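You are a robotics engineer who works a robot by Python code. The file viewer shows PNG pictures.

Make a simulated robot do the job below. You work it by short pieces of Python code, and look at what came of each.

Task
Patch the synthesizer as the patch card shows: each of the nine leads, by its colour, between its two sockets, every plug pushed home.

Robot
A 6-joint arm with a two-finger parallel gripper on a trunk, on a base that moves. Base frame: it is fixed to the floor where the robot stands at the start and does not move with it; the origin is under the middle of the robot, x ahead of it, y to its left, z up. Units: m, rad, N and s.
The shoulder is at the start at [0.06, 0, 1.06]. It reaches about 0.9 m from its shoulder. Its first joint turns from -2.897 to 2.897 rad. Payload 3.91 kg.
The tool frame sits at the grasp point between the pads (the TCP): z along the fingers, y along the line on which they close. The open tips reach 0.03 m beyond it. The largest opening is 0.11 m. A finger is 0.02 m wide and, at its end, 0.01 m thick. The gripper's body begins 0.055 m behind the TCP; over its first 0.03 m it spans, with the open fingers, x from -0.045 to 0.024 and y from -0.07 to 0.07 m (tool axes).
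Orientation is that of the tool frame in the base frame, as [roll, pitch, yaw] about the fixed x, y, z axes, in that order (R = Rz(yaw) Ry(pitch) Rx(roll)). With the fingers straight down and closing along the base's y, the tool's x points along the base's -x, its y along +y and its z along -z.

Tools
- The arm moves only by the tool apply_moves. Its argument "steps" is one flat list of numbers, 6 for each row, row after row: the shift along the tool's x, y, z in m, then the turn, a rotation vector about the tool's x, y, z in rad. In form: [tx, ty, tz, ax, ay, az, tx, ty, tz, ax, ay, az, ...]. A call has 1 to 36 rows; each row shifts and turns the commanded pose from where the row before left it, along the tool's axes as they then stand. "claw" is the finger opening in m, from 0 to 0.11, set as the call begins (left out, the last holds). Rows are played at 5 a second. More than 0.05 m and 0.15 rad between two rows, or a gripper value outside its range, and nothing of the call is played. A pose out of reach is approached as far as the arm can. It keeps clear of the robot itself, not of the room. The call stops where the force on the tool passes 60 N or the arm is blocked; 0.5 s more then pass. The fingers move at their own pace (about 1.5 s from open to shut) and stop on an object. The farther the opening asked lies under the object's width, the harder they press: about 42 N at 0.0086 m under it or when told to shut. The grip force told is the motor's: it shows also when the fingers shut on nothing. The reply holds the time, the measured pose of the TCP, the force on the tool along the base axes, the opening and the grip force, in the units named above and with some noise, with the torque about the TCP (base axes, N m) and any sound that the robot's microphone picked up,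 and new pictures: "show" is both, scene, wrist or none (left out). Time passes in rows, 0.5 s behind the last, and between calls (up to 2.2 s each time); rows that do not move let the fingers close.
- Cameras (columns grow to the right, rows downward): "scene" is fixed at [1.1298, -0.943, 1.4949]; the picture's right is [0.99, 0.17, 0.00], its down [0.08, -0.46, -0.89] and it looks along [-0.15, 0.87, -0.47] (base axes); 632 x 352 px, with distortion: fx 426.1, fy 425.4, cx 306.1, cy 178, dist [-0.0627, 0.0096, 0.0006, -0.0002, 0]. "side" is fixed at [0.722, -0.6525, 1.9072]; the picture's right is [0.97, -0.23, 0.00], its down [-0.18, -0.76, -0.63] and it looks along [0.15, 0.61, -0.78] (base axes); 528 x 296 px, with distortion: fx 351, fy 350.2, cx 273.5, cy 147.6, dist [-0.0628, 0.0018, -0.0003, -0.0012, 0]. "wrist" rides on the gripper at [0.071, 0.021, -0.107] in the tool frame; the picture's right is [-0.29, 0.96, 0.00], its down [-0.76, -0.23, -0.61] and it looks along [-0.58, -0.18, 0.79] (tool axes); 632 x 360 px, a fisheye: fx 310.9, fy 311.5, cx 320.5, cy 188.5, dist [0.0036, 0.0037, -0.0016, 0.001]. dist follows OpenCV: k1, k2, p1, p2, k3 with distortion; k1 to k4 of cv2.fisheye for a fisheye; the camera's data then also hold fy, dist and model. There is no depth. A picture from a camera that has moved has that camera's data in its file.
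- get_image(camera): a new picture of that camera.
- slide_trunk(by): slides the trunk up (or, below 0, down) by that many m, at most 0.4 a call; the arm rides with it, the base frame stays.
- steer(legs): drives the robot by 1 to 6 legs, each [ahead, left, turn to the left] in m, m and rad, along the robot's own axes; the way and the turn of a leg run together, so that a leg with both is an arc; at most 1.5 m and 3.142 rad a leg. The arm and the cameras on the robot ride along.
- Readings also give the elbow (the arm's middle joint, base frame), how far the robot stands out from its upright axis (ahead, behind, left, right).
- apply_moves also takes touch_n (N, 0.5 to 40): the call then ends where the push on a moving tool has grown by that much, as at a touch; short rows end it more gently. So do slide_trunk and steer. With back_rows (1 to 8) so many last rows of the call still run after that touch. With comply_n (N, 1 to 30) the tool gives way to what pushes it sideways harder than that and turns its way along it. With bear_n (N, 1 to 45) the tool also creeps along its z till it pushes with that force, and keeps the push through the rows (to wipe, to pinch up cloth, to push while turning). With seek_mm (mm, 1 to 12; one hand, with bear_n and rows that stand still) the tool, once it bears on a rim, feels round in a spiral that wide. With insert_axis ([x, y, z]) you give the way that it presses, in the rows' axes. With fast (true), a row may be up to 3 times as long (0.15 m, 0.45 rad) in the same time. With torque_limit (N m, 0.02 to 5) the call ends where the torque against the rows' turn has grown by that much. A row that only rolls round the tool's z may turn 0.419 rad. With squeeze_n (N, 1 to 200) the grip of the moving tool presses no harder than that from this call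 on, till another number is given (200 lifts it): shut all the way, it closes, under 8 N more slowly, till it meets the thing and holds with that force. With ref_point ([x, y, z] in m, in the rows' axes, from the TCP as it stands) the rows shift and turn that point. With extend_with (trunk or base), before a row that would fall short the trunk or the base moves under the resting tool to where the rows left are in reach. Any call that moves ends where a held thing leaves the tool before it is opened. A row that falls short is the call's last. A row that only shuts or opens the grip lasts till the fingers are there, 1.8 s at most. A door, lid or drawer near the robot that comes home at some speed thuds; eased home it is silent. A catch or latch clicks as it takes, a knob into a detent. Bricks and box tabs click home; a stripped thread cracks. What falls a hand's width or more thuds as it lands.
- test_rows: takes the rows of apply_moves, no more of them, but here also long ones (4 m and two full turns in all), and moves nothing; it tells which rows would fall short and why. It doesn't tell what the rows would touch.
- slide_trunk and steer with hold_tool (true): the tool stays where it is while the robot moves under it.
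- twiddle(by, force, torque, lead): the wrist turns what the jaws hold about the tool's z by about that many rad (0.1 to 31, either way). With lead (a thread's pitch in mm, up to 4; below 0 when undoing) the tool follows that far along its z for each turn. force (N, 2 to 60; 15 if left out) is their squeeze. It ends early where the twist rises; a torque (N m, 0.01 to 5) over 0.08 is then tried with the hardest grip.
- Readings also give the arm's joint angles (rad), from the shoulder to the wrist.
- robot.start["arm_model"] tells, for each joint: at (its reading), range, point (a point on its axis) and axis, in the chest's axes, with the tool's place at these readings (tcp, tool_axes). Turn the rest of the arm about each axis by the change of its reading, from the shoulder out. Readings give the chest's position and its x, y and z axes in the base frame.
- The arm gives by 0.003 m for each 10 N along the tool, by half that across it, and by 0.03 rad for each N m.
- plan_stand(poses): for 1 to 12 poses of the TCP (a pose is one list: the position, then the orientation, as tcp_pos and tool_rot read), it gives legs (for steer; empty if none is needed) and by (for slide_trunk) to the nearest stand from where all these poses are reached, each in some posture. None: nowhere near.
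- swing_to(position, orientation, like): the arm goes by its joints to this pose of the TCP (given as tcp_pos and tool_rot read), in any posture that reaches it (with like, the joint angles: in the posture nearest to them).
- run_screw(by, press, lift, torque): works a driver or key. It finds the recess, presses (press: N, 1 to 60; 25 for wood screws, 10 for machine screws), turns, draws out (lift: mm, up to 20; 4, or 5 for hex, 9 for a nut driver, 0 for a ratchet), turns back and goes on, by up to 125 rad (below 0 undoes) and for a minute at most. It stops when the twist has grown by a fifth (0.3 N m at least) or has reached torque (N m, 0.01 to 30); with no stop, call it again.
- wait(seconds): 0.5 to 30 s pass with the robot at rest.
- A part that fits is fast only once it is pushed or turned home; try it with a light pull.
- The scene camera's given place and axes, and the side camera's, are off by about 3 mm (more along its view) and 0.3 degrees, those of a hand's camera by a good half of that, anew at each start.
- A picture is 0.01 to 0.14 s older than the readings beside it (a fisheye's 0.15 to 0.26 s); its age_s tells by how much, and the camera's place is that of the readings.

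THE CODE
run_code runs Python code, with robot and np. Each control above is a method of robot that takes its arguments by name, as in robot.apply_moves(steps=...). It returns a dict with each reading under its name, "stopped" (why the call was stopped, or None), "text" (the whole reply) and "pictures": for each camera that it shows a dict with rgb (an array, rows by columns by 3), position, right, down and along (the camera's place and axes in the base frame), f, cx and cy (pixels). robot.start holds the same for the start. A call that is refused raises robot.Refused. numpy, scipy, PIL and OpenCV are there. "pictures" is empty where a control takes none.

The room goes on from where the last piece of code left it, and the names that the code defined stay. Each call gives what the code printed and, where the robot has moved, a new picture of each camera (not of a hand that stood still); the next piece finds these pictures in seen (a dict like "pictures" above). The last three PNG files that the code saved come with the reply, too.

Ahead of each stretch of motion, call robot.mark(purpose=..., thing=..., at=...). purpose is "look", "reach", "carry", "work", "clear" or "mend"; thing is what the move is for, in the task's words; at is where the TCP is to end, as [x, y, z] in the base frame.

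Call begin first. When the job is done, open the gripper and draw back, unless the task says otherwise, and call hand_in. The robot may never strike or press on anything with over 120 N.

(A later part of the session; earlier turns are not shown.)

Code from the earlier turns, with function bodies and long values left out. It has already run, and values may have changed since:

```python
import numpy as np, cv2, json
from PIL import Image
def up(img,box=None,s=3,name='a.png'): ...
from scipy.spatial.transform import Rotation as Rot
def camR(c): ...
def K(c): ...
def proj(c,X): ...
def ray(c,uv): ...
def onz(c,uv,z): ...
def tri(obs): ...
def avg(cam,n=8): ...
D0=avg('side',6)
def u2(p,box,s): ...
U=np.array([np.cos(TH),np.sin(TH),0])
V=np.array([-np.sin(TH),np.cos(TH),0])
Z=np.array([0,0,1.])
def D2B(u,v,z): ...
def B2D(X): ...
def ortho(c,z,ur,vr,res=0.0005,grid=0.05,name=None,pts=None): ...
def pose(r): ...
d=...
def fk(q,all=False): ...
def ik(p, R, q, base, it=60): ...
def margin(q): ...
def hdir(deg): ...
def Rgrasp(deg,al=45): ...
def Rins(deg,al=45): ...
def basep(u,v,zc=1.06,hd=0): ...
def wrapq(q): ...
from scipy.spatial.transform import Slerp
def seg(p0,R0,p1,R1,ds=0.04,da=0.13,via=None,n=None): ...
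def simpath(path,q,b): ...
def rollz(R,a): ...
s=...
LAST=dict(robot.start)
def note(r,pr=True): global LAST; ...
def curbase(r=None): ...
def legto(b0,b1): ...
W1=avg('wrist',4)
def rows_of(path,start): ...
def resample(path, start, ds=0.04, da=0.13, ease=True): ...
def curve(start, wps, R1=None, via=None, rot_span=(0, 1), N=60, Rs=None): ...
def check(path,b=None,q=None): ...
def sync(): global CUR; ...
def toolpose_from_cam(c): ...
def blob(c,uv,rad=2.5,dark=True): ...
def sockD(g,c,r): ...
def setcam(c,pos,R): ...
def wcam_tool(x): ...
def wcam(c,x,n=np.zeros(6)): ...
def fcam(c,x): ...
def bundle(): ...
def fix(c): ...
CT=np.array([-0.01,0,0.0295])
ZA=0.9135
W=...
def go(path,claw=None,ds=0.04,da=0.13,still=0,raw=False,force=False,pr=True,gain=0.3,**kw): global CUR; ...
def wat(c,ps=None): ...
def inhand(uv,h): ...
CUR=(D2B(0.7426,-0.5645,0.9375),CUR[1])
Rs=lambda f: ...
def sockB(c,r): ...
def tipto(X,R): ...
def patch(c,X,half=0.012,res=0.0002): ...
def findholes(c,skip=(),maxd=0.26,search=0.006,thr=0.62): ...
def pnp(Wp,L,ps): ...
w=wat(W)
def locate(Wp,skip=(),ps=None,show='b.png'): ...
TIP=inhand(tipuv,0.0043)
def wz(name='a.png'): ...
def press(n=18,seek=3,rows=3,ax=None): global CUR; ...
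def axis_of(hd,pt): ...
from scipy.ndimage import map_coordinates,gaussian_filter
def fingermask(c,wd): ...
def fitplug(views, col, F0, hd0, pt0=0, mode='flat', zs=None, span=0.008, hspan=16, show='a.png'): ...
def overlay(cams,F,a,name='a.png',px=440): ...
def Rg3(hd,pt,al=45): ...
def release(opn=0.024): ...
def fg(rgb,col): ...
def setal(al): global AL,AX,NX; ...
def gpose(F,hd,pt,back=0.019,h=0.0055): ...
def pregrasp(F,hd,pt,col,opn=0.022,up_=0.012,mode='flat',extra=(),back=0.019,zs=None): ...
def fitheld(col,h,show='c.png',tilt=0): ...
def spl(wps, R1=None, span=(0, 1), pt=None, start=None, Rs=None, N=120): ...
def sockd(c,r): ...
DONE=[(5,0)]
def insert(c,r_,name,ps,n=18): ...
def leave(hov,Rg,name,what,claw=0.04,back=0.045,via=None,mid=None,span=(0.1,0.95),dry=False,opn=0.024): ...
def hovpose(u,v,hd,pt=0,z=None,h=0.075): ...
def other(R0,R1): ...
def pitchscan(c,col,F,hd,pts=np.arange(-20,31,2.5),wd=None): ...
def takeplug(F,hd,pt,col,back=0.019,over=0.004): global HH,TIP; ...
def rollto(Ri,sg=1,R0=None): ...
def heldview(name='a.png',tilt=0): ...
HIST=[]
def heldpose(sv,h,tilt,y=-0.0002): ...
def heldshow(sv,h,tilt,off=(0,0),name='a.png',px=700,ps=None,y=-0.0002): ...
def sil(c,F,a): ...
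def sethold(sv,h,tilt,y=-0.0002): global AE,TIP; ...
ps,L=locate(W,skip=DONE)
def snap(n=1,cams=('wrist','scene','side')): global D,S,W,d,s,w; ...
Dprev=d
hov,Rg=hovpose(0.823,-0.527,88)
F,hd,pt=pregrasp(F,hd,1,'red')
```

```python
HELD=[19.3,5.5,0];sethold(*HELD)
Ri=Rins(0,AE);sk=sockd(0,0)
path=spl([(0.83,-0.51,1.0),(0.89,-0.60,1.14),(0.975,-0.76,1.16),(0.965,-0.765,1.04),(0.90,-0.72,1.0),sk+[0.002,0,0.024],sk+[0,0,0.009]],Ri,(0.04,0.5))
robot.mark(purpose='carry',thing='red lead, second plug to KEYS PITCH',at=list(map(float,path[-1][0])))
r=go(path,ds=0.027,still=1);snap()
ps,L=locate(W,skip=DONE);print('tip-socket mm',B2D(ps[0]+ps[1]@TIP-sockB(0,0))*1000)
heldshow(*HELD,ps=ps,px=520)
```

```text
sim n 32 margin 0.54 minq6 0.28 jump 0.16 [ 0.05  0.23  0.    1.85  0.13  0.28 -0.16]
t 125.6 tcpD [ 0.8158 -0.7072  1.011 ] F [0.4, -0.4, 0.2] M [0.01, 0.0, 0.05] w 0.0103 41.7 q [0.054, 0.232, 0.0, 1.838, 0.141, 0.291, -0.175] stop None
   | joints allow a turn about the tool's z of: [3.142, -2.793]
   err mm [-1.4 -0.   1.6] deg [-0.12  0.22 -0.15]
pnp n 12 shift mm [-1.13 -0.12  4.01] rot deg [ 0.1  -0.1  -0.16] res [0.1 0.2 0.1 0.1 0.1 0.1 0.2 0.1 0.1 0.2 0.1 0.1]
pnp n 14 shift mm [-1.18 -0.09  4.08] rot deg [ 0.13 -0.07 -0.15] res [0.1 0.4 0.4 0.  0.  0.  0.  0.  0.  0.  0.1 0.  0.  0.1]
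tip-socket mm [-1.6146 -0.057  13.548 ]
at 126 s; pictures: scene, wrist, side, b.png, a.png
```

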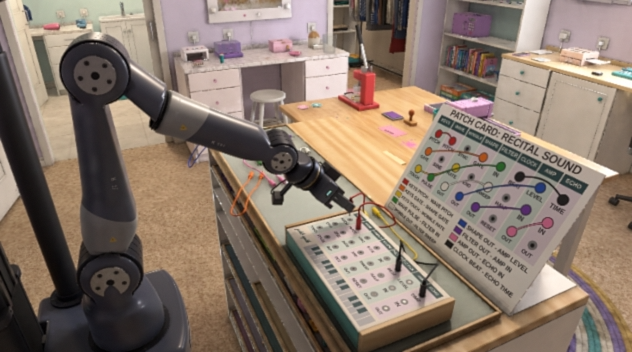

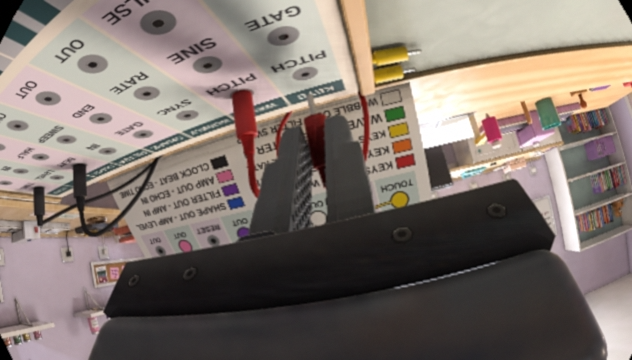

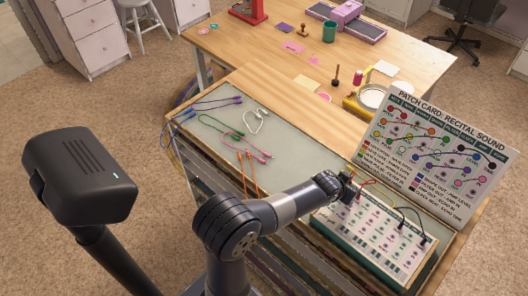

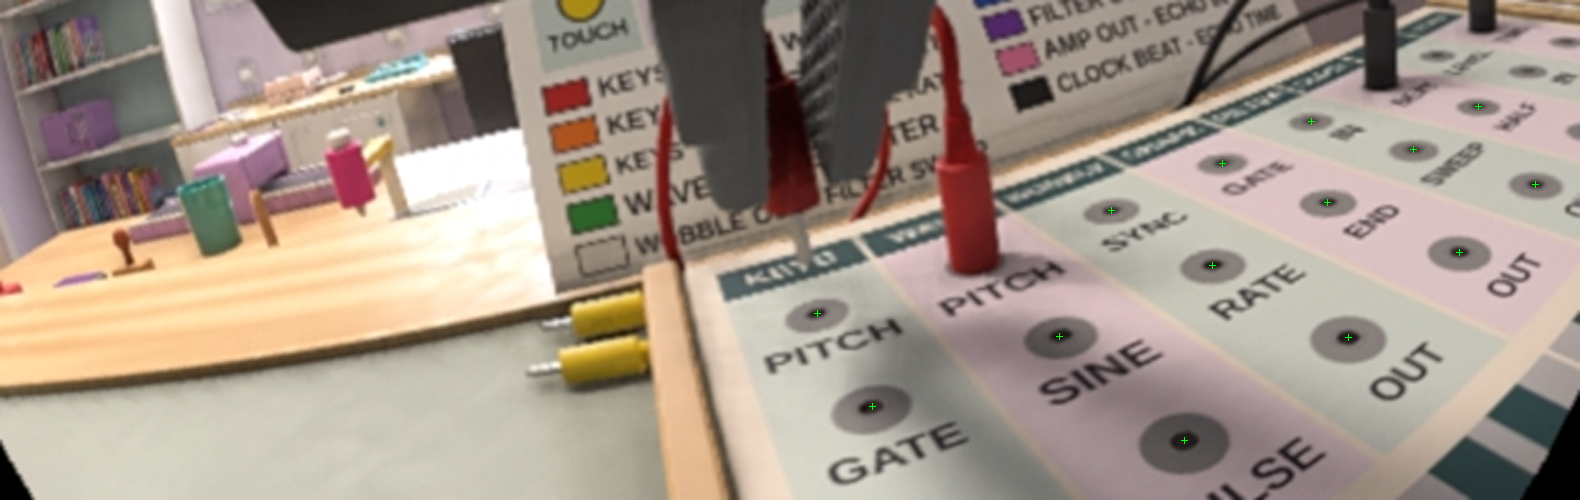

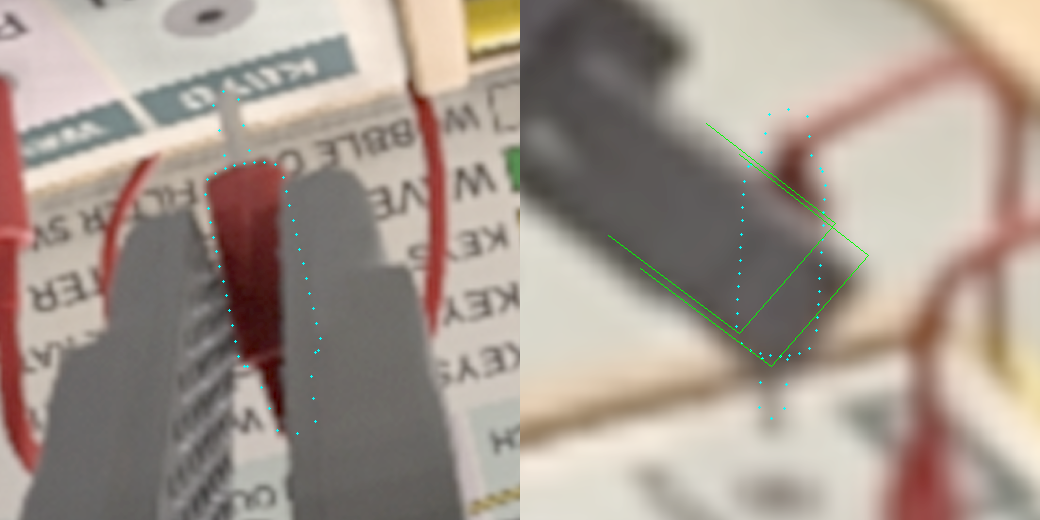

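```python
snap(cams=('wrist',));ps,L=locate(W,skip=DONE);e=B2D(ps[0]+ps[1]@TIP-sockB(0,0))*1000;print('tip-socket mm',e)
assert abs(e[2]-9.5)<2.5
r=insert(0,0,'red plug into KEYS PITCH',ps)
```

```text
pnp n 12 shift mm [-1.12 -0.12  4.02] rot deg [ 0.11 -0.09 -0.18] res [0.1 0.1 0.1 0.1 0.1 0.1 0.2 0.1 0.  0.2 0.1 0.2]
pnp n 14 shift mm [-1.12 -0.09  4.03] rot deg [ 0.11 -0.05 -0.17] res [0.2 0.4 0.4 0.  0.1 0.  0.  0.1 0.  0.  0.2 0.  0.  0.2]
tip-socket mm [-1.5744 -0.0824 13.4904]
Traceback (most recent call last):
  File "code44", line 3, in <module>
    assert abs(e[2]-9.5)<2.5
           ^^^^^^^^^^^^^^^^^
AssertionError
at 126 s; pictures: b.png
```

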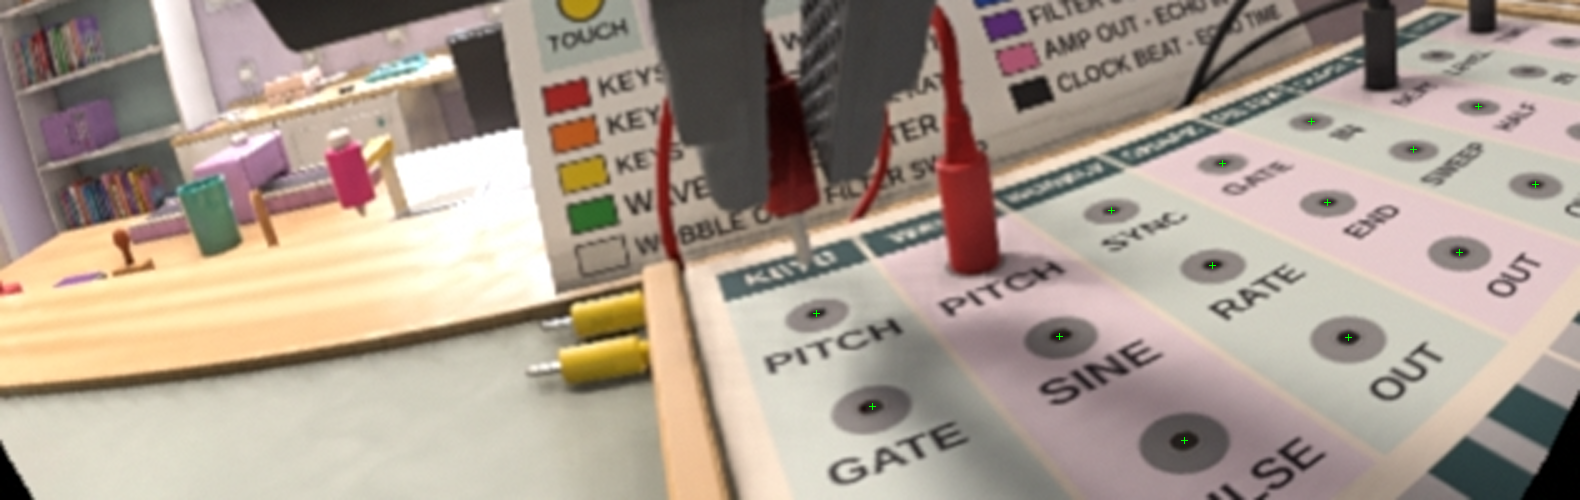

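```python
r=go([(CUR[0]+D2B(0.001,0,-0.005),CUR[1])],raw=True,still=2,gain=0);snap()
ps,L=locate(W,skip=DONE);e=B2D(ps[0]+ps[1]@TIP-sockB(0,0))*1000;print('tip-socket mm',e,W['age_s'],LAST['chest position'])
heldshow(*HELD,ps=ps,px=520)
```

```text
sim n 1 margin 0.8 minq6 0.27 jump 0.02 [ 0.05  0.24  0.    1.85  0.13  0.27 -0.16]
t 126.3 tcpD [ 0.8164 -0.7073  1.0046] F [-0.9, 0.1, 0.7] M [-0.02, -0.01, -0.02] w 0.0103 42.3 q [0.056, 0.246, 0.0, 1.841, 0.152, 0.276, -0.185] stop None
   | mean force: [0.21, 0.26, -0.04]
   | joints allow a turn about the tool's z of: [3.142, -2.793]
   err mm [-1.3 -0.1 -0.3] deg [-0.08  0.16 -0.11]
pnp n 9 shift mm [-1.3  -0.36 -0.23] rot deg [ 0.08  0.05 -0.11] res [0.1 0.1 0.2 0.1 0.1 0.1 0.1 0.1 0.1]
pnp n 13 shift mm [-1.4  -0.31 -0.15] rot deg [ 0.1   0.05 -0.08] res [0.3 0.4 0.1 0.  0.  0.1 0.  0.  0.  0.  0.  0.  0. ]
tip-socket mm [-0.9349 -0.2783  4.2724] 0.22 [0.6102, -0.4191, 0.9818]
at 126 s; pictures: scene, wrist, side, b.png, a.png
```

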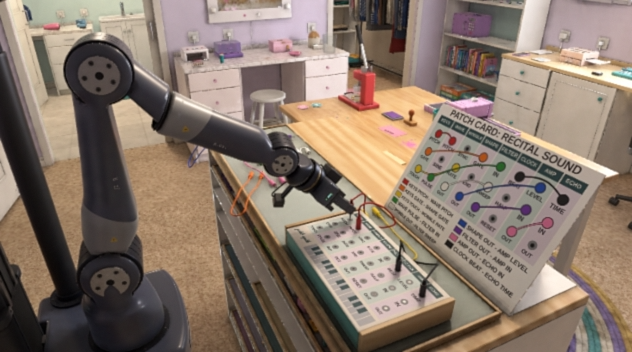

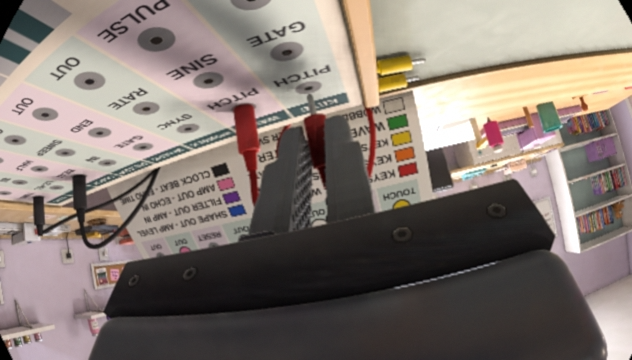

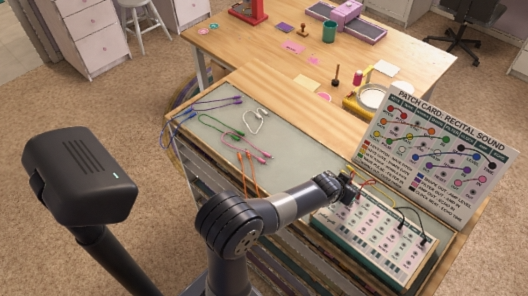

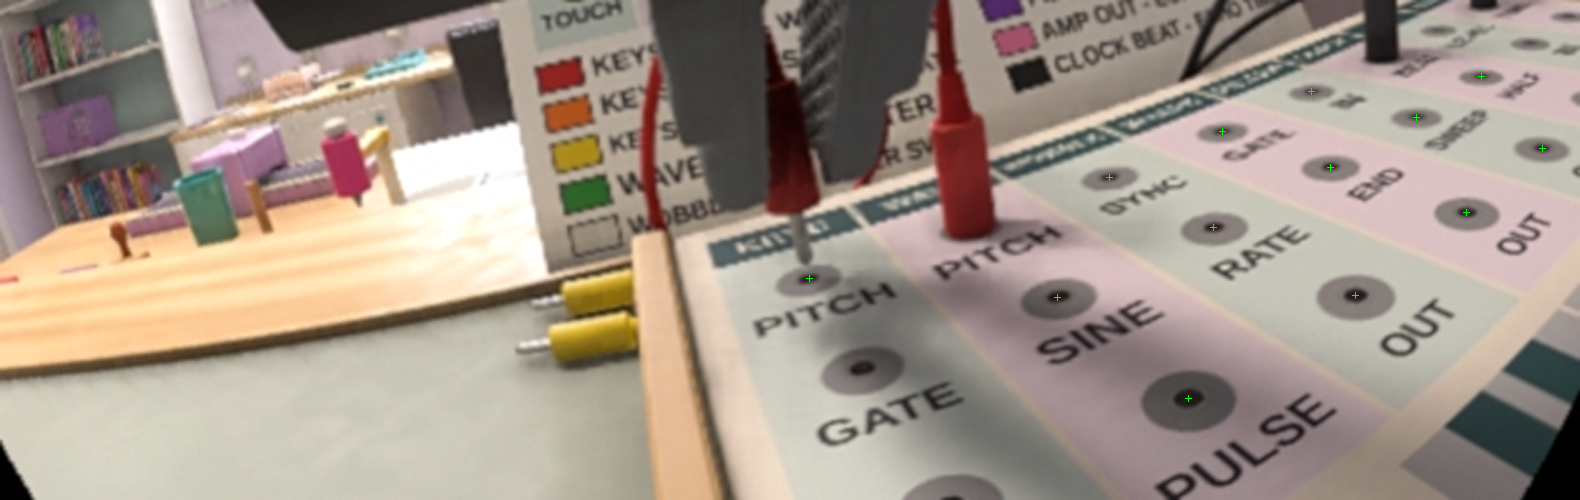

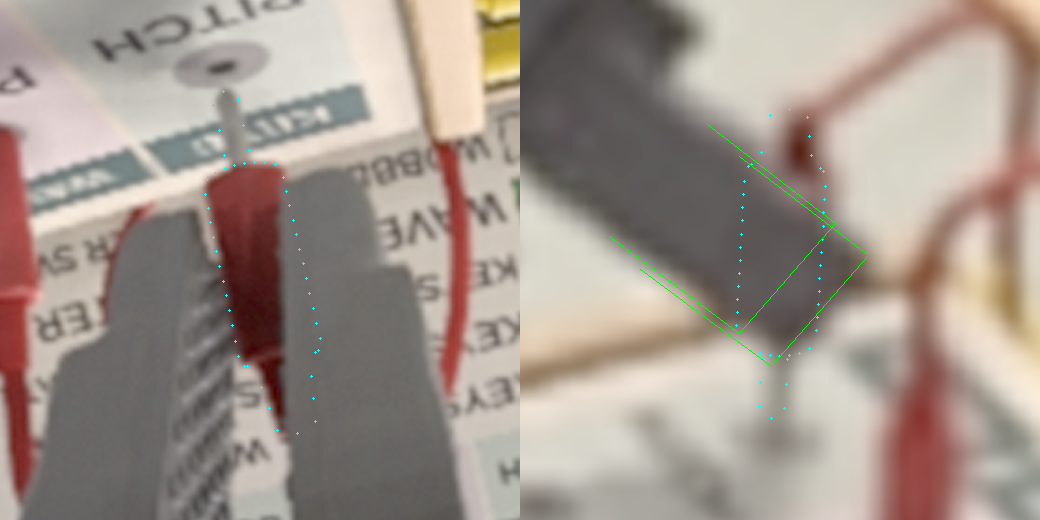

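```python
def insert(c,r_,name,ps,n=18,Rn=None):
    e=ps[0]+ps[1]@TIP-sockB(c,r_);T0=CUR[0]+CUR[1]@TIP-e;Rc=CUR[1] if Rn is None else Rn;P0=T0-Rc@TIP
    robot.mark(purpose='work',thing=name,at=list(map(float,P0-0.014*Z)))
    go([(P0+0.003*Z,Rc),(P0+0.0005*Z,Rc)],raw=True,gain=0,pr=False)
    r=press(n);snap()
    try:
        ps,L=locate(W,skip=DONE+[(c,r_)],show=None);print('tip-socket mm',B2D(ps[0]+ps[1]@TIP-sockB(c,r_))*1000)
    except Exception as ex: print('no pnp',ex)
    if 'snap' in r['text']: DONE.append((c,r_))
    return r
r=insert(0,0,'red plug into KEYS PITCH',ps)
ortho(d,ZA,(0.62,0.97),(-0.75,-0.15),0.0005,grid=0.05,name='a.png')
```

```text
sim n 2 margin 0.8 minq6 0.26 jump 0.02 [ 0.05  0.25  0.    1.86  0.14  0.26 -0.17]
   err mm [ 0.6 -0.  -0.1] deg [-0.08  0.16 -0.11]
t 132.1 tcpD [ 0.815  -0.7075  0.9845] F [-2.4, 0.1, 2.4] M [-0.01, 0.08, 0.04] w 0.0104 42.2 q [0.065, 0.274, 0.0, 1.909, 0.48, 0.136, -0.525] stop stopped in row 3: it sank and bears again, or is held from two sides; the commanded pose is now the measured one
   | mean force: [-1.59, -0.18, 7.73]
   | joints allow a turn about the tool's z of: [3.665, -2.618]
   | the tool went since the first touch: [-0.0029, -0.0022, -0.0147]
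   | heard: snap
   | stopped in row 3: it sank and bears again, or is held from two sides; the commanded pose is now the measured one
moved mm [ -4.2972  -0.5135 -16.5   ]
pnp n 5 shift mm [-0.34  0.15  0.89] rot deg [-0.02  0.07  0.05] res [0.1 0.2 0.5 0.1 0.3]
pnp n 7 shift mm [-0.15  0.15  0.81] rot deg [-0.06 -0.09  0.05] res [0.3 0.5 0.8 0.1 0.1 0.1 0.2]
tip-socket mm [  0.2148   0.2735 -13.8054]
at 132 s; pictures: scene, wrist, side, a.png
```

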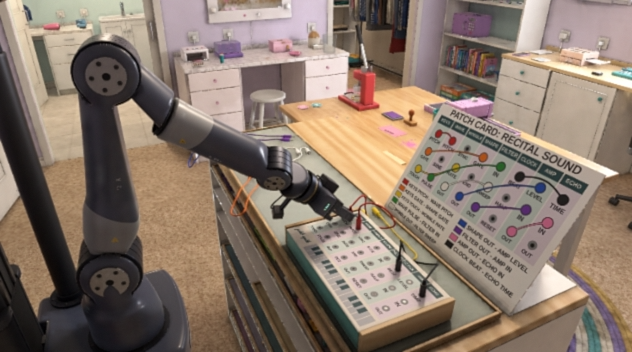

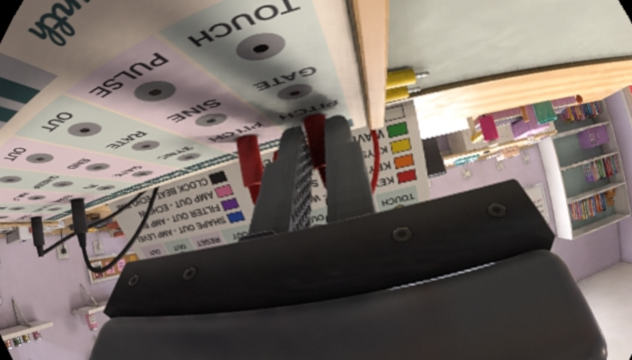

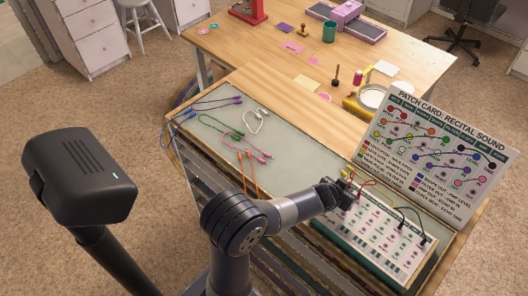

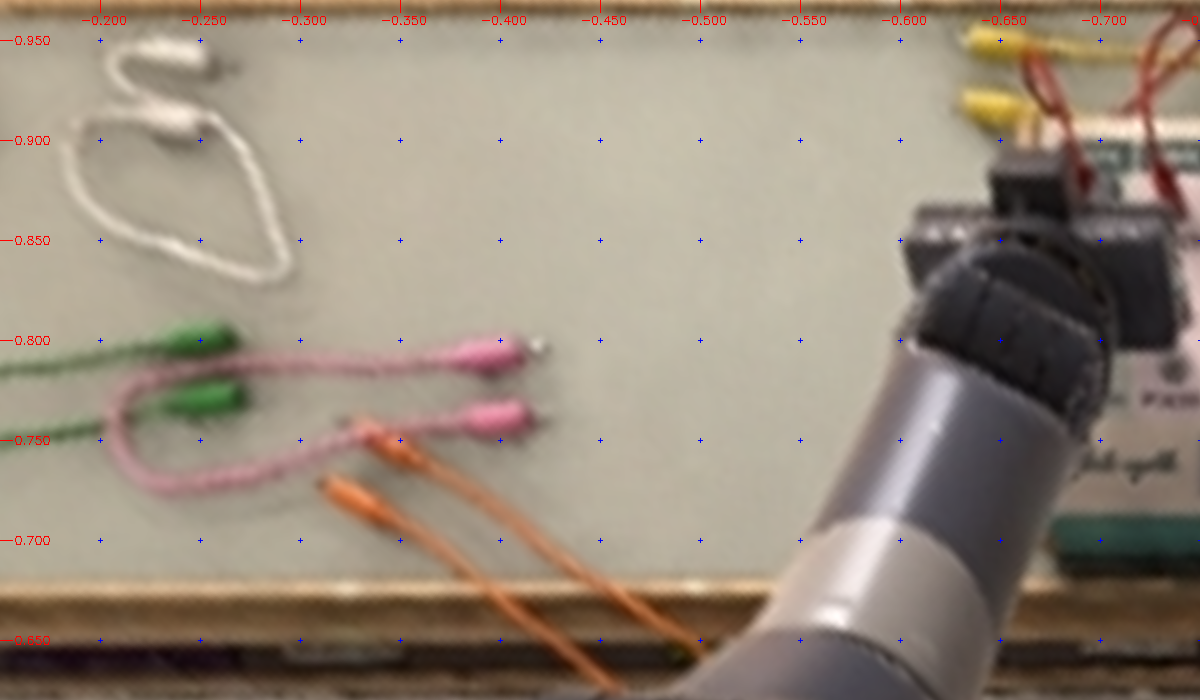

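```python
print(LAST['chest position'],LAST['trunk travel left (down, up)'])
TN=CT+0.0055*np.array([1,0,-1])/np.sqrt(2)+0.033*np.array([1,0,1])/np.sqrt(2)
def tp(u,v,z,R): return (D2B(u,v,z)-R@TN,R)
def routeq(keys,b,q0):
    # keys: poses (optionally with a third entry 'o' for the long way round)
    q,e=ik(*keys[0][:2],q0,b,100)
    if e>1e-3: return -9,0,9,None
    path=[]
    for k0,k1 in zip(keys,keys[1:]): path+=seg(*k0[:2],*k1[:2],via=other(k0[1],k1[1]) if len(k1)>2 else None)
    qq,w_,s_,j=simpath(path,q,b);return w_,s_,j,q
def scan(keys,vbs,zcs,ubs=(0.28,),hds=(0,),q0=None):
    for ub in ubs:
      for hdg in hds:
        for vb in vbs:
            o=[]
            for zc in zcs:
                w_,s_,j,q=routeq(keys,basep(ub,vb,zc,hdg),np.array([0,0.4,0,1.3,0,1.0,0]) if q0 is None else q0);o.append('z%.2f m%.2f s%.2f j%.2f'%(zc,w_,s_,j))
            print(ub,hdg,vb,' | '.join(o))
RI=Rins(0,45)
keys=[tp(0.80,-0.7,1.05,RI),tp(0.73,-0.31,0.914,Rgrasp(58)),tp(0.80,-0.40,1.24,RI),tp(0.80,-0.707,0.94,RI),tp(0.85,-0.42,0.914,Rgrasp(90)),tp(0.97,-0.78,1.16,RI),tp(0.84,-0.82,0.94,RI)]
scan(keys,(-0.45,-0.55,-0.689),(0.86,0.9,0.94,0.98))
```

```text
[0.61, -0.4192, 0.9816] [-0.422, 0.168]
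0.28 0 -0.45 z0.86 m-9.00 s0.00 j9.00 | z0.90 m-9.00 s0.00 j9.00 | z0.94 m-0.09 s0.69 j0.46 | z0.98 m0.32 s0.62 j0.28
0.28 0 -0.55 z0.86 m-9.00 s0.00 j9.00 | z0.90 m0.23 s0.62 j0.31 | z0.94 m0.48 s0.52 j0.30 | z0.98 m0.59 s0.43 j0.35
0.28 0 -0.689 z0.86 m-9.00 s0.00 j9.00 | z0.90 m0.37 s0.44 j0.27 | z0.94 m0.52 s0.34 j0.24 | z0.98 m0.64 s0.20 j0.37
at 132 s; pictures: none, as the robot has not moved
```

```python
print('tilt after press',np.degrees(B2D(Rot.from_matrix(CUR[1]@Ri.T).as_rotvec())))
def resample(path,start,ds=0.04,da=0.13,ease=True):
    P=[start]+list(path);c=[0.]
    for (p0,R0),(p1,R1) in zip(P,P[1:]):
        c.append(c[-1]+max(np.linalg.norm(p1-p0)/ds,Rot.from_matrix(R0.T@R1).magnitude()/da,1e-9))
    c=np.array(c);L=c[-1];n=int(np.ceil(L))
    if ease and L>2:
        n=int(np.ceil(L+1.8));w_=np.ones(n);w_[0]=0.4;w_[-1]=0.2;w_[-2]=0.6
    else: w_=np.ones(max(n,1))
    s_=np.cumsum(w_)/w_.sum()*L;s_[-1]=L
    sl=Slerp(c,Rot.from_matrix([R for _,R in P]));pp=np.array([p for p,_ in P])
    return [(np.array([np.interp(t,c,pp[:,k]) for k in range(3)]),sl(min(t,L)).as_matrix()) for t in s_]
def trunk(by):
    global CUR
    r=note(robot.slide_trunk(by=by));p,R=pose(r);pc=CUR[0]+by*Z;print('   err mm',B2D(p-pc)*1000);CUR=(pc+0.4*(p-pc),CUR[1])
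F,hd,pt=fitplug([(fix(W1),None)],'orange',(0.728,-0.315,ZA),58,0,'flat',span=0.006,hspan=8,show=None)
g_=B2D(F-0.019*hdir(hd));hov,Rg=hovpose(g_[0],g_[1],hd,h=0.135)
leave(hov,Rg,'orange lead, first plug','red plug in KEYS PITCH',mid=[CUR[0]-0.08*CUR[1][:,2]+0.06*Z,hov+0.03*Z])
trunk(-0.06);snap()
F,hd,pt=fitplug([(w,0.04)],'orange',B2D(F),hd,0,'flat',span=0.006,hspan=8,show=None)
for c in(s,fix(D0)): pitchscan(c,'orange',F,hd)
overlay([w,s,fix(D0)],F,axis_of(hd,0))
```

```text
tilt after press [ 0.2643 -3.0708  0.4407]
plug front [ 0.7252 -0.3177  0.9135] heading 61.1 pitch 0.0 score 20.8
sim n 23 margin 0.65 minq6 0.15 jump 0.33 [-0.63  0.24  0.    1.63  0.55  0.61  2.35]
sim n 1 margin 0.73 minq6 0.13 jump 0.05 [ 0.06  0.27  0.    1.92  0.44  0.13 -0.48]
   err mm [ 1.9 -1.7 -0.2] deg [0.   0.07 0.04]
sim n 23 margin 0.65 minq6 0.15 jump 0.33 [-0.63  0.24  0.    1.63  0.55  0.61  2.35]
t 138.6 tcpD [ 0.7101 -0.3467  1.0695] F [0.6, -0.9, -0.5] M [-0.01, 0.0, 0.0] w 0.0407 0.0 q [-0.618, 0.239, 0.0, 1.627, 0.557, 0.62, 2.334] stop None
   | joints allow a turn about the tool's z of: [0.698, -5.236]
   err mm [ 0.7 -0.3 -1.4] deg [-0.23 -0.29  0.14]
t 139.9 tcpD [ 0.7089 -0.347   1.0101] F [-0.4, -0.3, 0.0] M [0.0, 0.0, -0.04] w 0.0407 0.1 q [-0.618, 0.241, 0.0, 1.632, 0.56, 0.614, 2.33] stop None
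   err mm [-0.6761 -0.5391 -0.4015]
plug front [ 0.726  -0.3162  0.9135] heading 61.1 pitch 0.0 score 21.2
[[2.5, 20.23, 0.38, 0.76], [0.0, 20.19, 0.37, 0.47], [5.0, 20.17, 0.4, 0.97], [-2.5, 20.06, 0.34, 0.33]]
[[7.5, 18.88, 0.02, 0.89], [10.0, 18.88, 0.04, 1.06], [5.0, 18.86, 0.0, 0.75], [2.5, 18.83, -0.01, 0.59]]
at 140 s; pictures: scene, wrist, side, a.png
```

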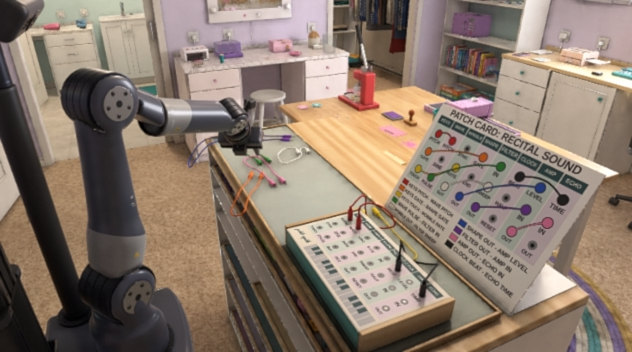

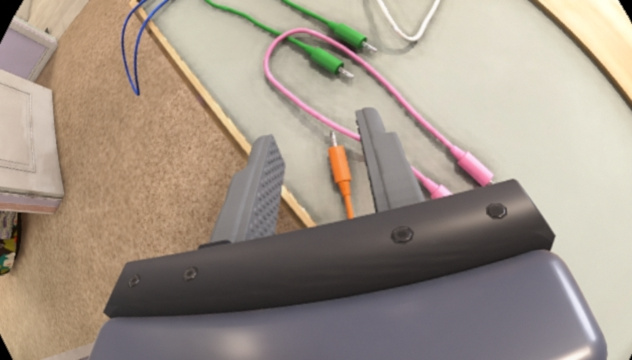

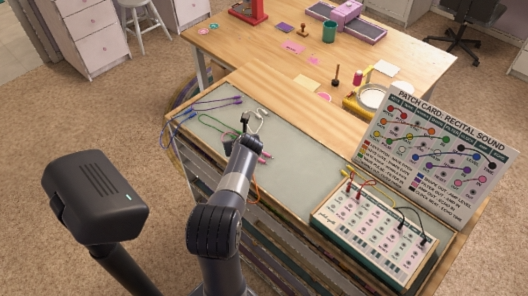

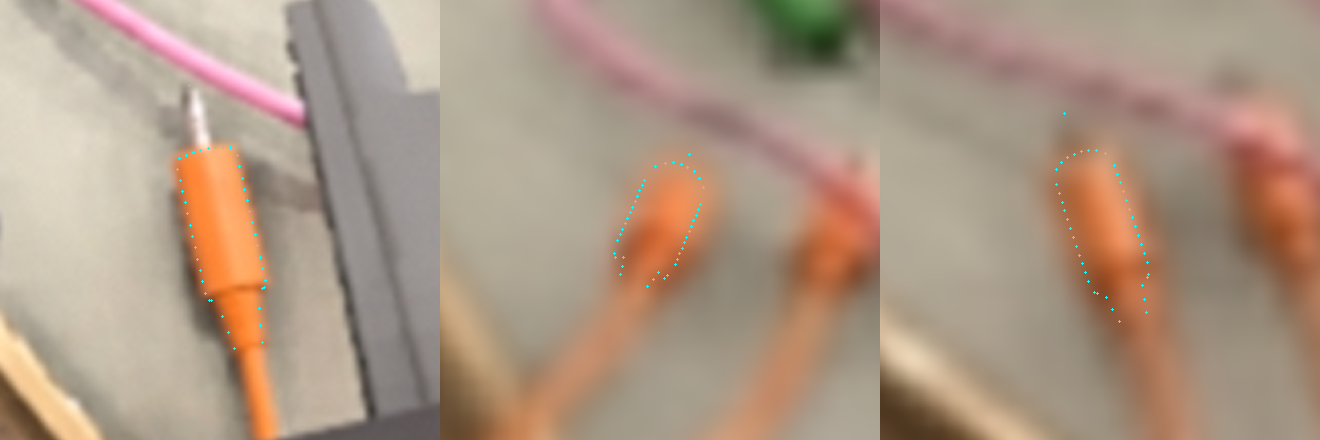

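```python
def pregrasp(F,hd,pt,col,opn=0.022,up_=0.012,mode='flat',extra=(),back=0.019,zs=None):
    p,R=gpose(F,hd,pt,back);t=p+up_*Z
    go(curve(CUR,[t+0.35*(CUR[0][2]-t[2])*Z,t],R,rot_span=(0,0.7)),claw=opn,ds=0.025,still=1,gain=0.15,pr=False);snap(cams=('wrist',))
    return fitplug([(w,opn)]+list(extra),col,B2D(F),hd,pt,mode,span=0.002,hspan=0,zs=zs)
F,hd,pt=pregrasp(F,hd,0,'orange');print(takeplug(F,hd,0,'orange'))
```

```text
sim n 5 margin 0.68 minq6 0.45 jump 0.07 [-0.63  0.33  0.    1.74  0.75  0.45  2.12]
   err mm [1.6 0.2 1.2] deg [ 0.23 -0.25  0.13]
plug front [ 0.725  -0.3176  0.9135] heading 60.7 pitch 0.0 score 19.7
sim n 9 margin 0.89 minq6 0.41 jump 0.03 [-0.64  0.35  0.    1.76  0.82  0.41  2.05]
t 143.0 tcpD [ 0.7076 -0.3456  0.9358] F [0.4, -0.7, -0.1] M [0.05, 0.02, 0.01] w 0.0226 0.1 q [-0.623, 0.339, 0.0, 1.758, 0.808, 0.428, 2.058] stop stopped in row 7: the force on the tool changed by as much as was asked; the commanded pose now lies on the row's line, as far along as the tool got
   | joints allow a turn about the tool's z of: [0.873, -5.061]
   | stopped in row 7: the force on the tool changed by as much as was asked; the commanded pose now lies on the row's line, as far along as the tool got
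   err mm [-1.4  0.5  3.4] deg [ 0.17 -0.25 -0.03]
touch at mm -0.22825792414471469
sim n 1 margin 0.89 minq6 0.42 jump 0.01 [-0.64  0.34  0.    1.76  0.8   0.42  2.07]
t 143.7 tcpD [ 0.7074 -0.3457  0.9355] F [-0.9, 1.0, 0.5] M [-0.01, 0.04, -0.03] w 0.0103 42.3 q [-0.625, 0.34, 0.0, 1.758, 0.808, 0.428, 2.058] stop None
   | mean force: [0.01, -0.54, 0.68]
   | joints allow a turn about the tool's z of: [0.873, -5.061]
   err mm [-1.3  0.1 -0.2] deg [ 0.12 -0.18 -0.02]
held: front 20.8 mm, y 0.12 mm, yaw 0.4 deg, score 8.5
True
at 144 s; pictures: scene, wrist, side, a.png, c.png
```

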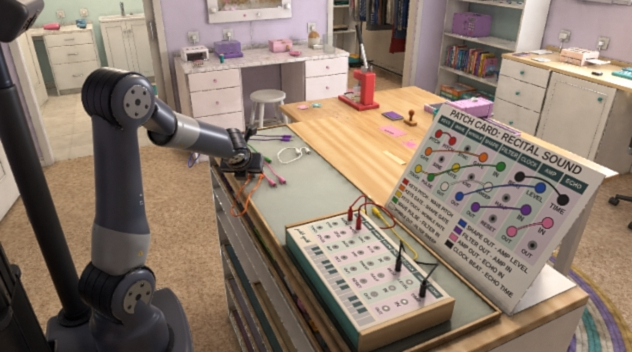

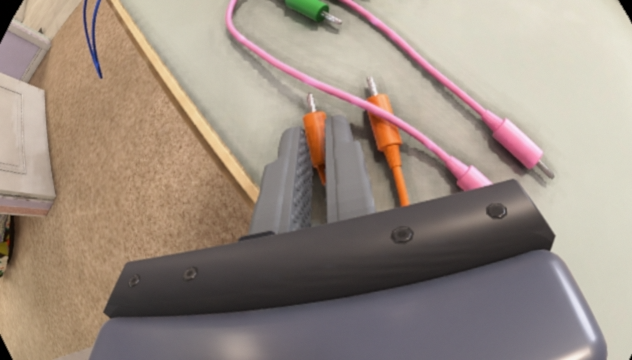

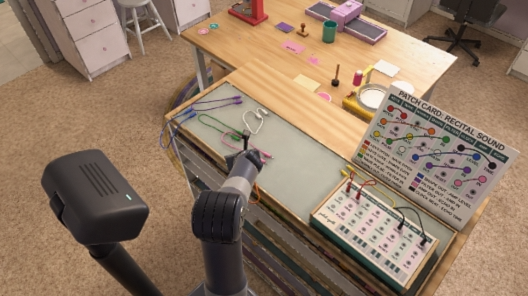

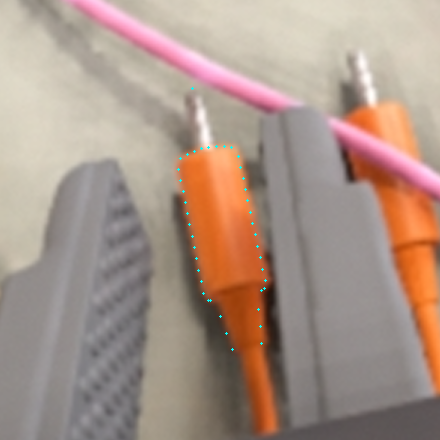

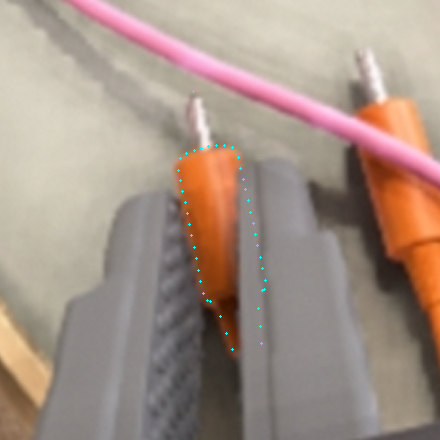

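```python
HELD=[20.1,5.5,0];sethold(*HELD);Ri=Rins(0,AE)
path=spl([(0.725,-0.32,1.0),(0.72,-0.42,1.15),(0.765,-0.45,1.235)],Ri,(0.1,1))
robot.mark(purpose='carry',thing='orange lead, first plug to KEYS GATE',at=list(map(float,sockB(0,1)-Ri@TIP)))
r=go(path,da=0.14,still=1);snap()
def freeplug(col,zmax=1.1):
    # colour search for the hanging plug in both fixed cameras
    T=B2D(CUR[0]+CUR[1]@TIP);fs=[gaussian_filter(fg(c['rgb'],col),1.0) for c in(s,d)]
    g=np.mgrid[-0.13:0.13:0.003,-0.13:0.13:0.003,-0.36:-0.18:0.003].reshape(3,-1).T+T;g=g[g[:,2]>0.912];X=g[:,:1]*U+g[:,1:2]*V+g[:,2:]*Z
    sc=[map_coordinates(f,proj(c,X)[:,::-1].T,order=1) for c,f in zip((s,d),fs)];k=np.argmax(np.minimum(*sc))
    print('free plug',g[k],'offset from held tip',g[k]-T);ims=[]
    for c in(s,d):
        q=proj(c,X[k])[0];h=proj(c,D2B(*T))[0];m=(q+h)/2;sc_=3 if c is s else 4.5
        M=np.float32([[sc_,0,300-sc_*m[0]],[0,sc_,300-sc_*m[1]]]);im=cv2.warpAffine(c['rgb'],M,(600,600),flags=cv2.INTER_CUBIC)
        cv2.circle(im,tuple(int(x) for x in M@np.r_[q,1]),14,(0,255,255),1);ims.append(im)
    Image.fromarray(np.hstack(ims)).save('a.png');return g[k]-T
off=freeplug('orange')
```

```text
sim n 20 margin 0.5 minq6 0.45 jump 0.16 [-0.76  0.21  0.    0.84 -0.51  1.47  0.64]
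t 148.1 tcpD [ 0.7421 -0.4489  1.2846] F [-0.2, -0.1, 0.4] M [0.01, 0.0, 0.0] w 0.0104 42.2 q [-0.74, 0.216, 0.0, 0.82, -0.496, 1.482, 0.616] stop None
   | joints allow a turn about the tool's z of: [2.269, -3.491]
   err mm [-0.4  0.9  1.9] deg [-0.39  0.18 -0.  ]
free plug [ 0.8088 -0.4778  0.9595] offset from held tip [ 0.044 -0.028 -0.276]
at 150 s; pictures: scene, wrist, side, a.png
```

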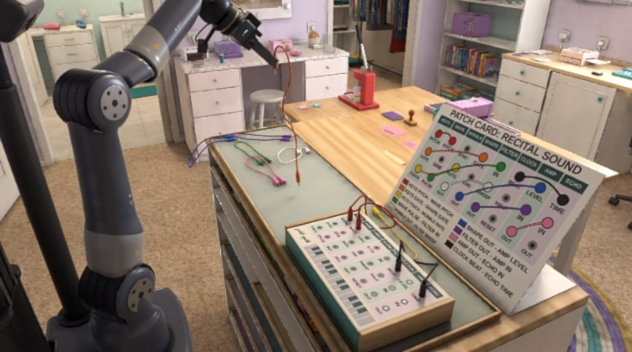

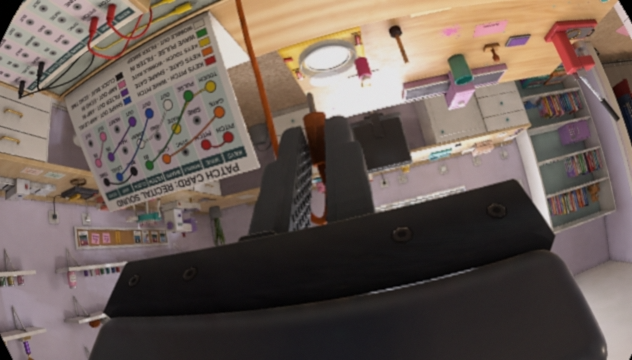

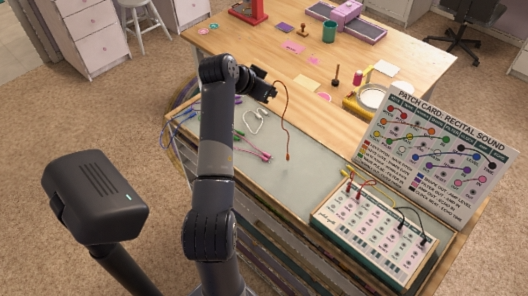

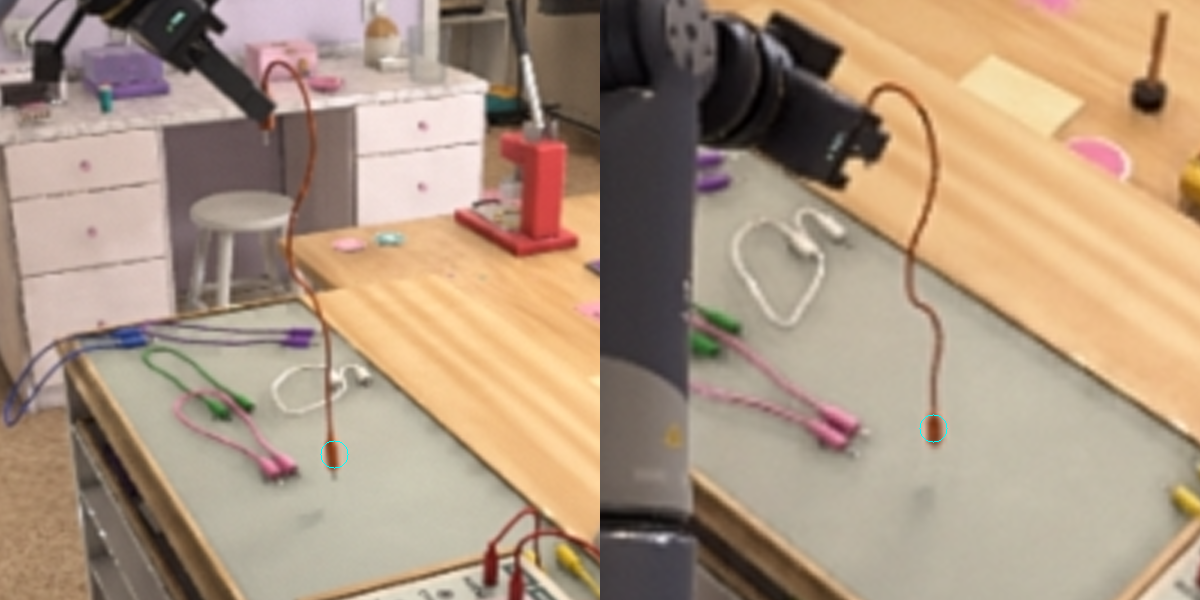

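```python
def hovercheck(c,r_):
    snap();ps,L=locate(W,skip=DONE);e=B2D(ps[0]+ps[1]@TIP-sockB(c,r_))*1000;print('tip-socket mm',e)
    heldshow(*HELD,ps=ps,px=480);return ps
sk=sockd(0,1)
path=spl([(0.81,-0.405,1.20),(0.81,-0.44,1.13),(0.80,-0.63,1.03),sk+[0,0.005,0.024],sk+[0,0,0.007]],Ri,(0,0.5))
r=go(path,ds=0.025,still=2);ps=hovercheck(0,1)
```

```text
sim n 22 margin 0.53 minq6 0.46 jump 0.12 [ 0.05  0.04  0.    1.85  0.09  0.46 -0.12]
t 158.3 tcpD [ 0.7816 -0.7087  1.0083] F [-0.5, -0.3, -1.3] M [0.0, -0.01, 0.0] w 0.0103 42.4 q [0.068, 0.056, 0.0, 1.838, 0.119, 0.466, -0.159] stop None
   | mean force: [-0.18, 0.01, -0.46]
   | joints allow a turn about the tool's z of: [3.142, -2.793]
   err mm [ 2.4 -1.6  0.1] deg [ 0.07 -0.06  0.13]
pnp n 10 shift mm [-0.56 -1.13  0.81] rot deg [ 0.01 -0.03  0.18] res [0.2 0.1 0.5 0.1 0.1 0.2 0.1 0.1 0.  0.2]
pnp n 12 shift mm [-0.48 -1.01  0.65] rot deg [-0.07 -0.08  0.12] res [0.1 0.2 0.2 0.6 0.2 0.1 0.1 0.2 0.2 0.1 0.1 0.3]
tip-socket mm [ 0.3434 -1.4734  7.7126]
at 158 s; pictures: scene, wrist, side, b.png, a.png
```

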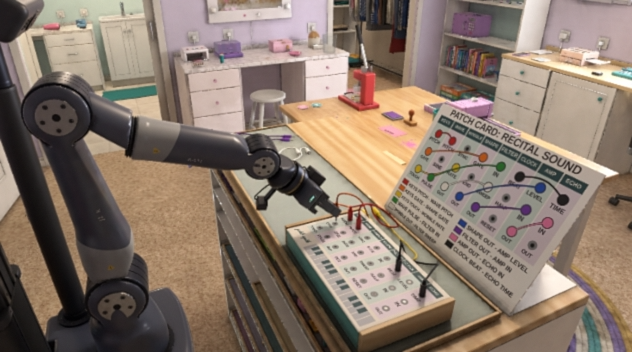

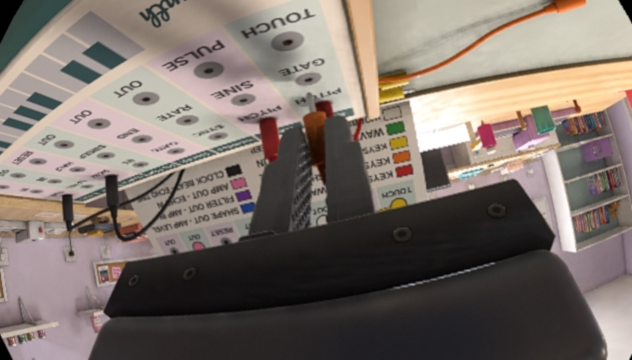

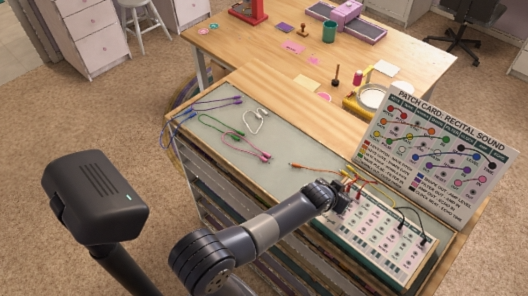

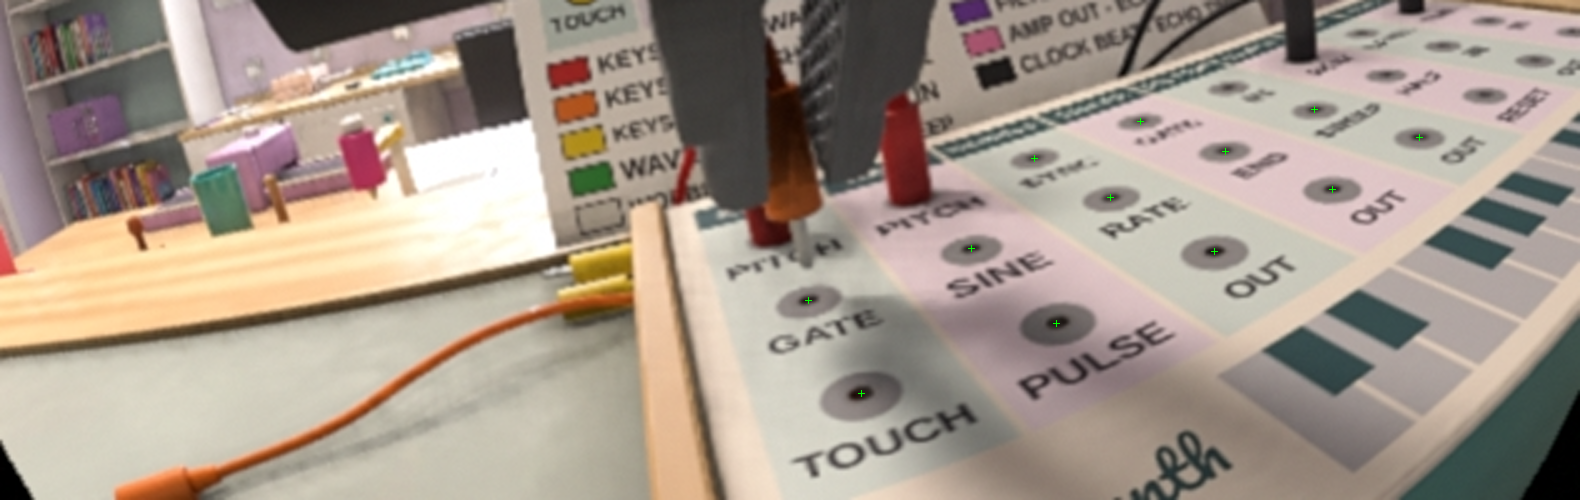

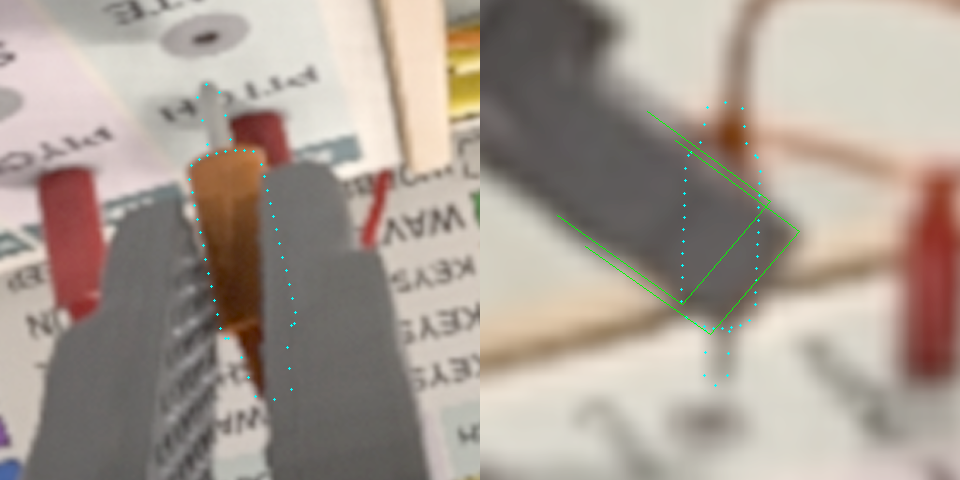

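```python
HELD=[20.4,5.5,0];sethold(*HELD)
r=insert(0,1,'orange plug into KEYS GATE',ps)
print('tilt after press',np.degrees(B2D(Rot.from_matrix(CUR[1]@Ri.T).as_rotvec())))
ortho(d,ZA,(0.70,0.97),(-0.75,-0.35),0.0005,grid=0.02,name='a.png')
```

```text
sim n 2 margin 0.79 minq6 0.44 jump 0.04 [ 0.05  0.05  0.    1.87  0.09  0.44 -0.12]
   err mm [ 0.2 -1.5 -0.2] deg [ 0.07 -0.17  0.16]
t 162.7 tcpD [ 0.7771 -0.7071  0.9874] F [-1.0, -0.8, 1.2] M [-0.06, 0.06, 0.03] w 0.0104 41.9 q [0.061, 0.07, 0.0, 1.915, 0.138, 0.332, -0.175] stop stopped in row 3: it sank and bears again, or is held from two sides; the commanded pose is now the measured one
   | mean force: [-1.33, -1.1, 7.69]
   | joints allow a turn about the tool's z of: [3.142, -2.793]
   | the tool went since the first touch: [-0.0014, -0.0011, -0.0136]
   | heard: snap
   | stopped in row 3: it sank and bears again, or is held from two sides; the commanded pose is now the measured one
moved mm [ -2.5533   0.4908 -13.7   ]
pnp n 2 shift mm [ 0.18  0.35 -0.65] rot deg [-0.04 -0.    0.02] res [0. 0.]
pnp n 7 shift mm [ 0.14  0.33 -0.59] rot deg [-0.04 -0.07 -0.05] res [0.1 0.2 0.2 0.2 0.1 0.1 0.1]
tip-socket mm [  0.3006   0.1538 -13.6332]
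tilt after press [-0.1041 -2.5554 -0.17  ]
at 165 s; pictures: scene, wrist, side, a.png
```

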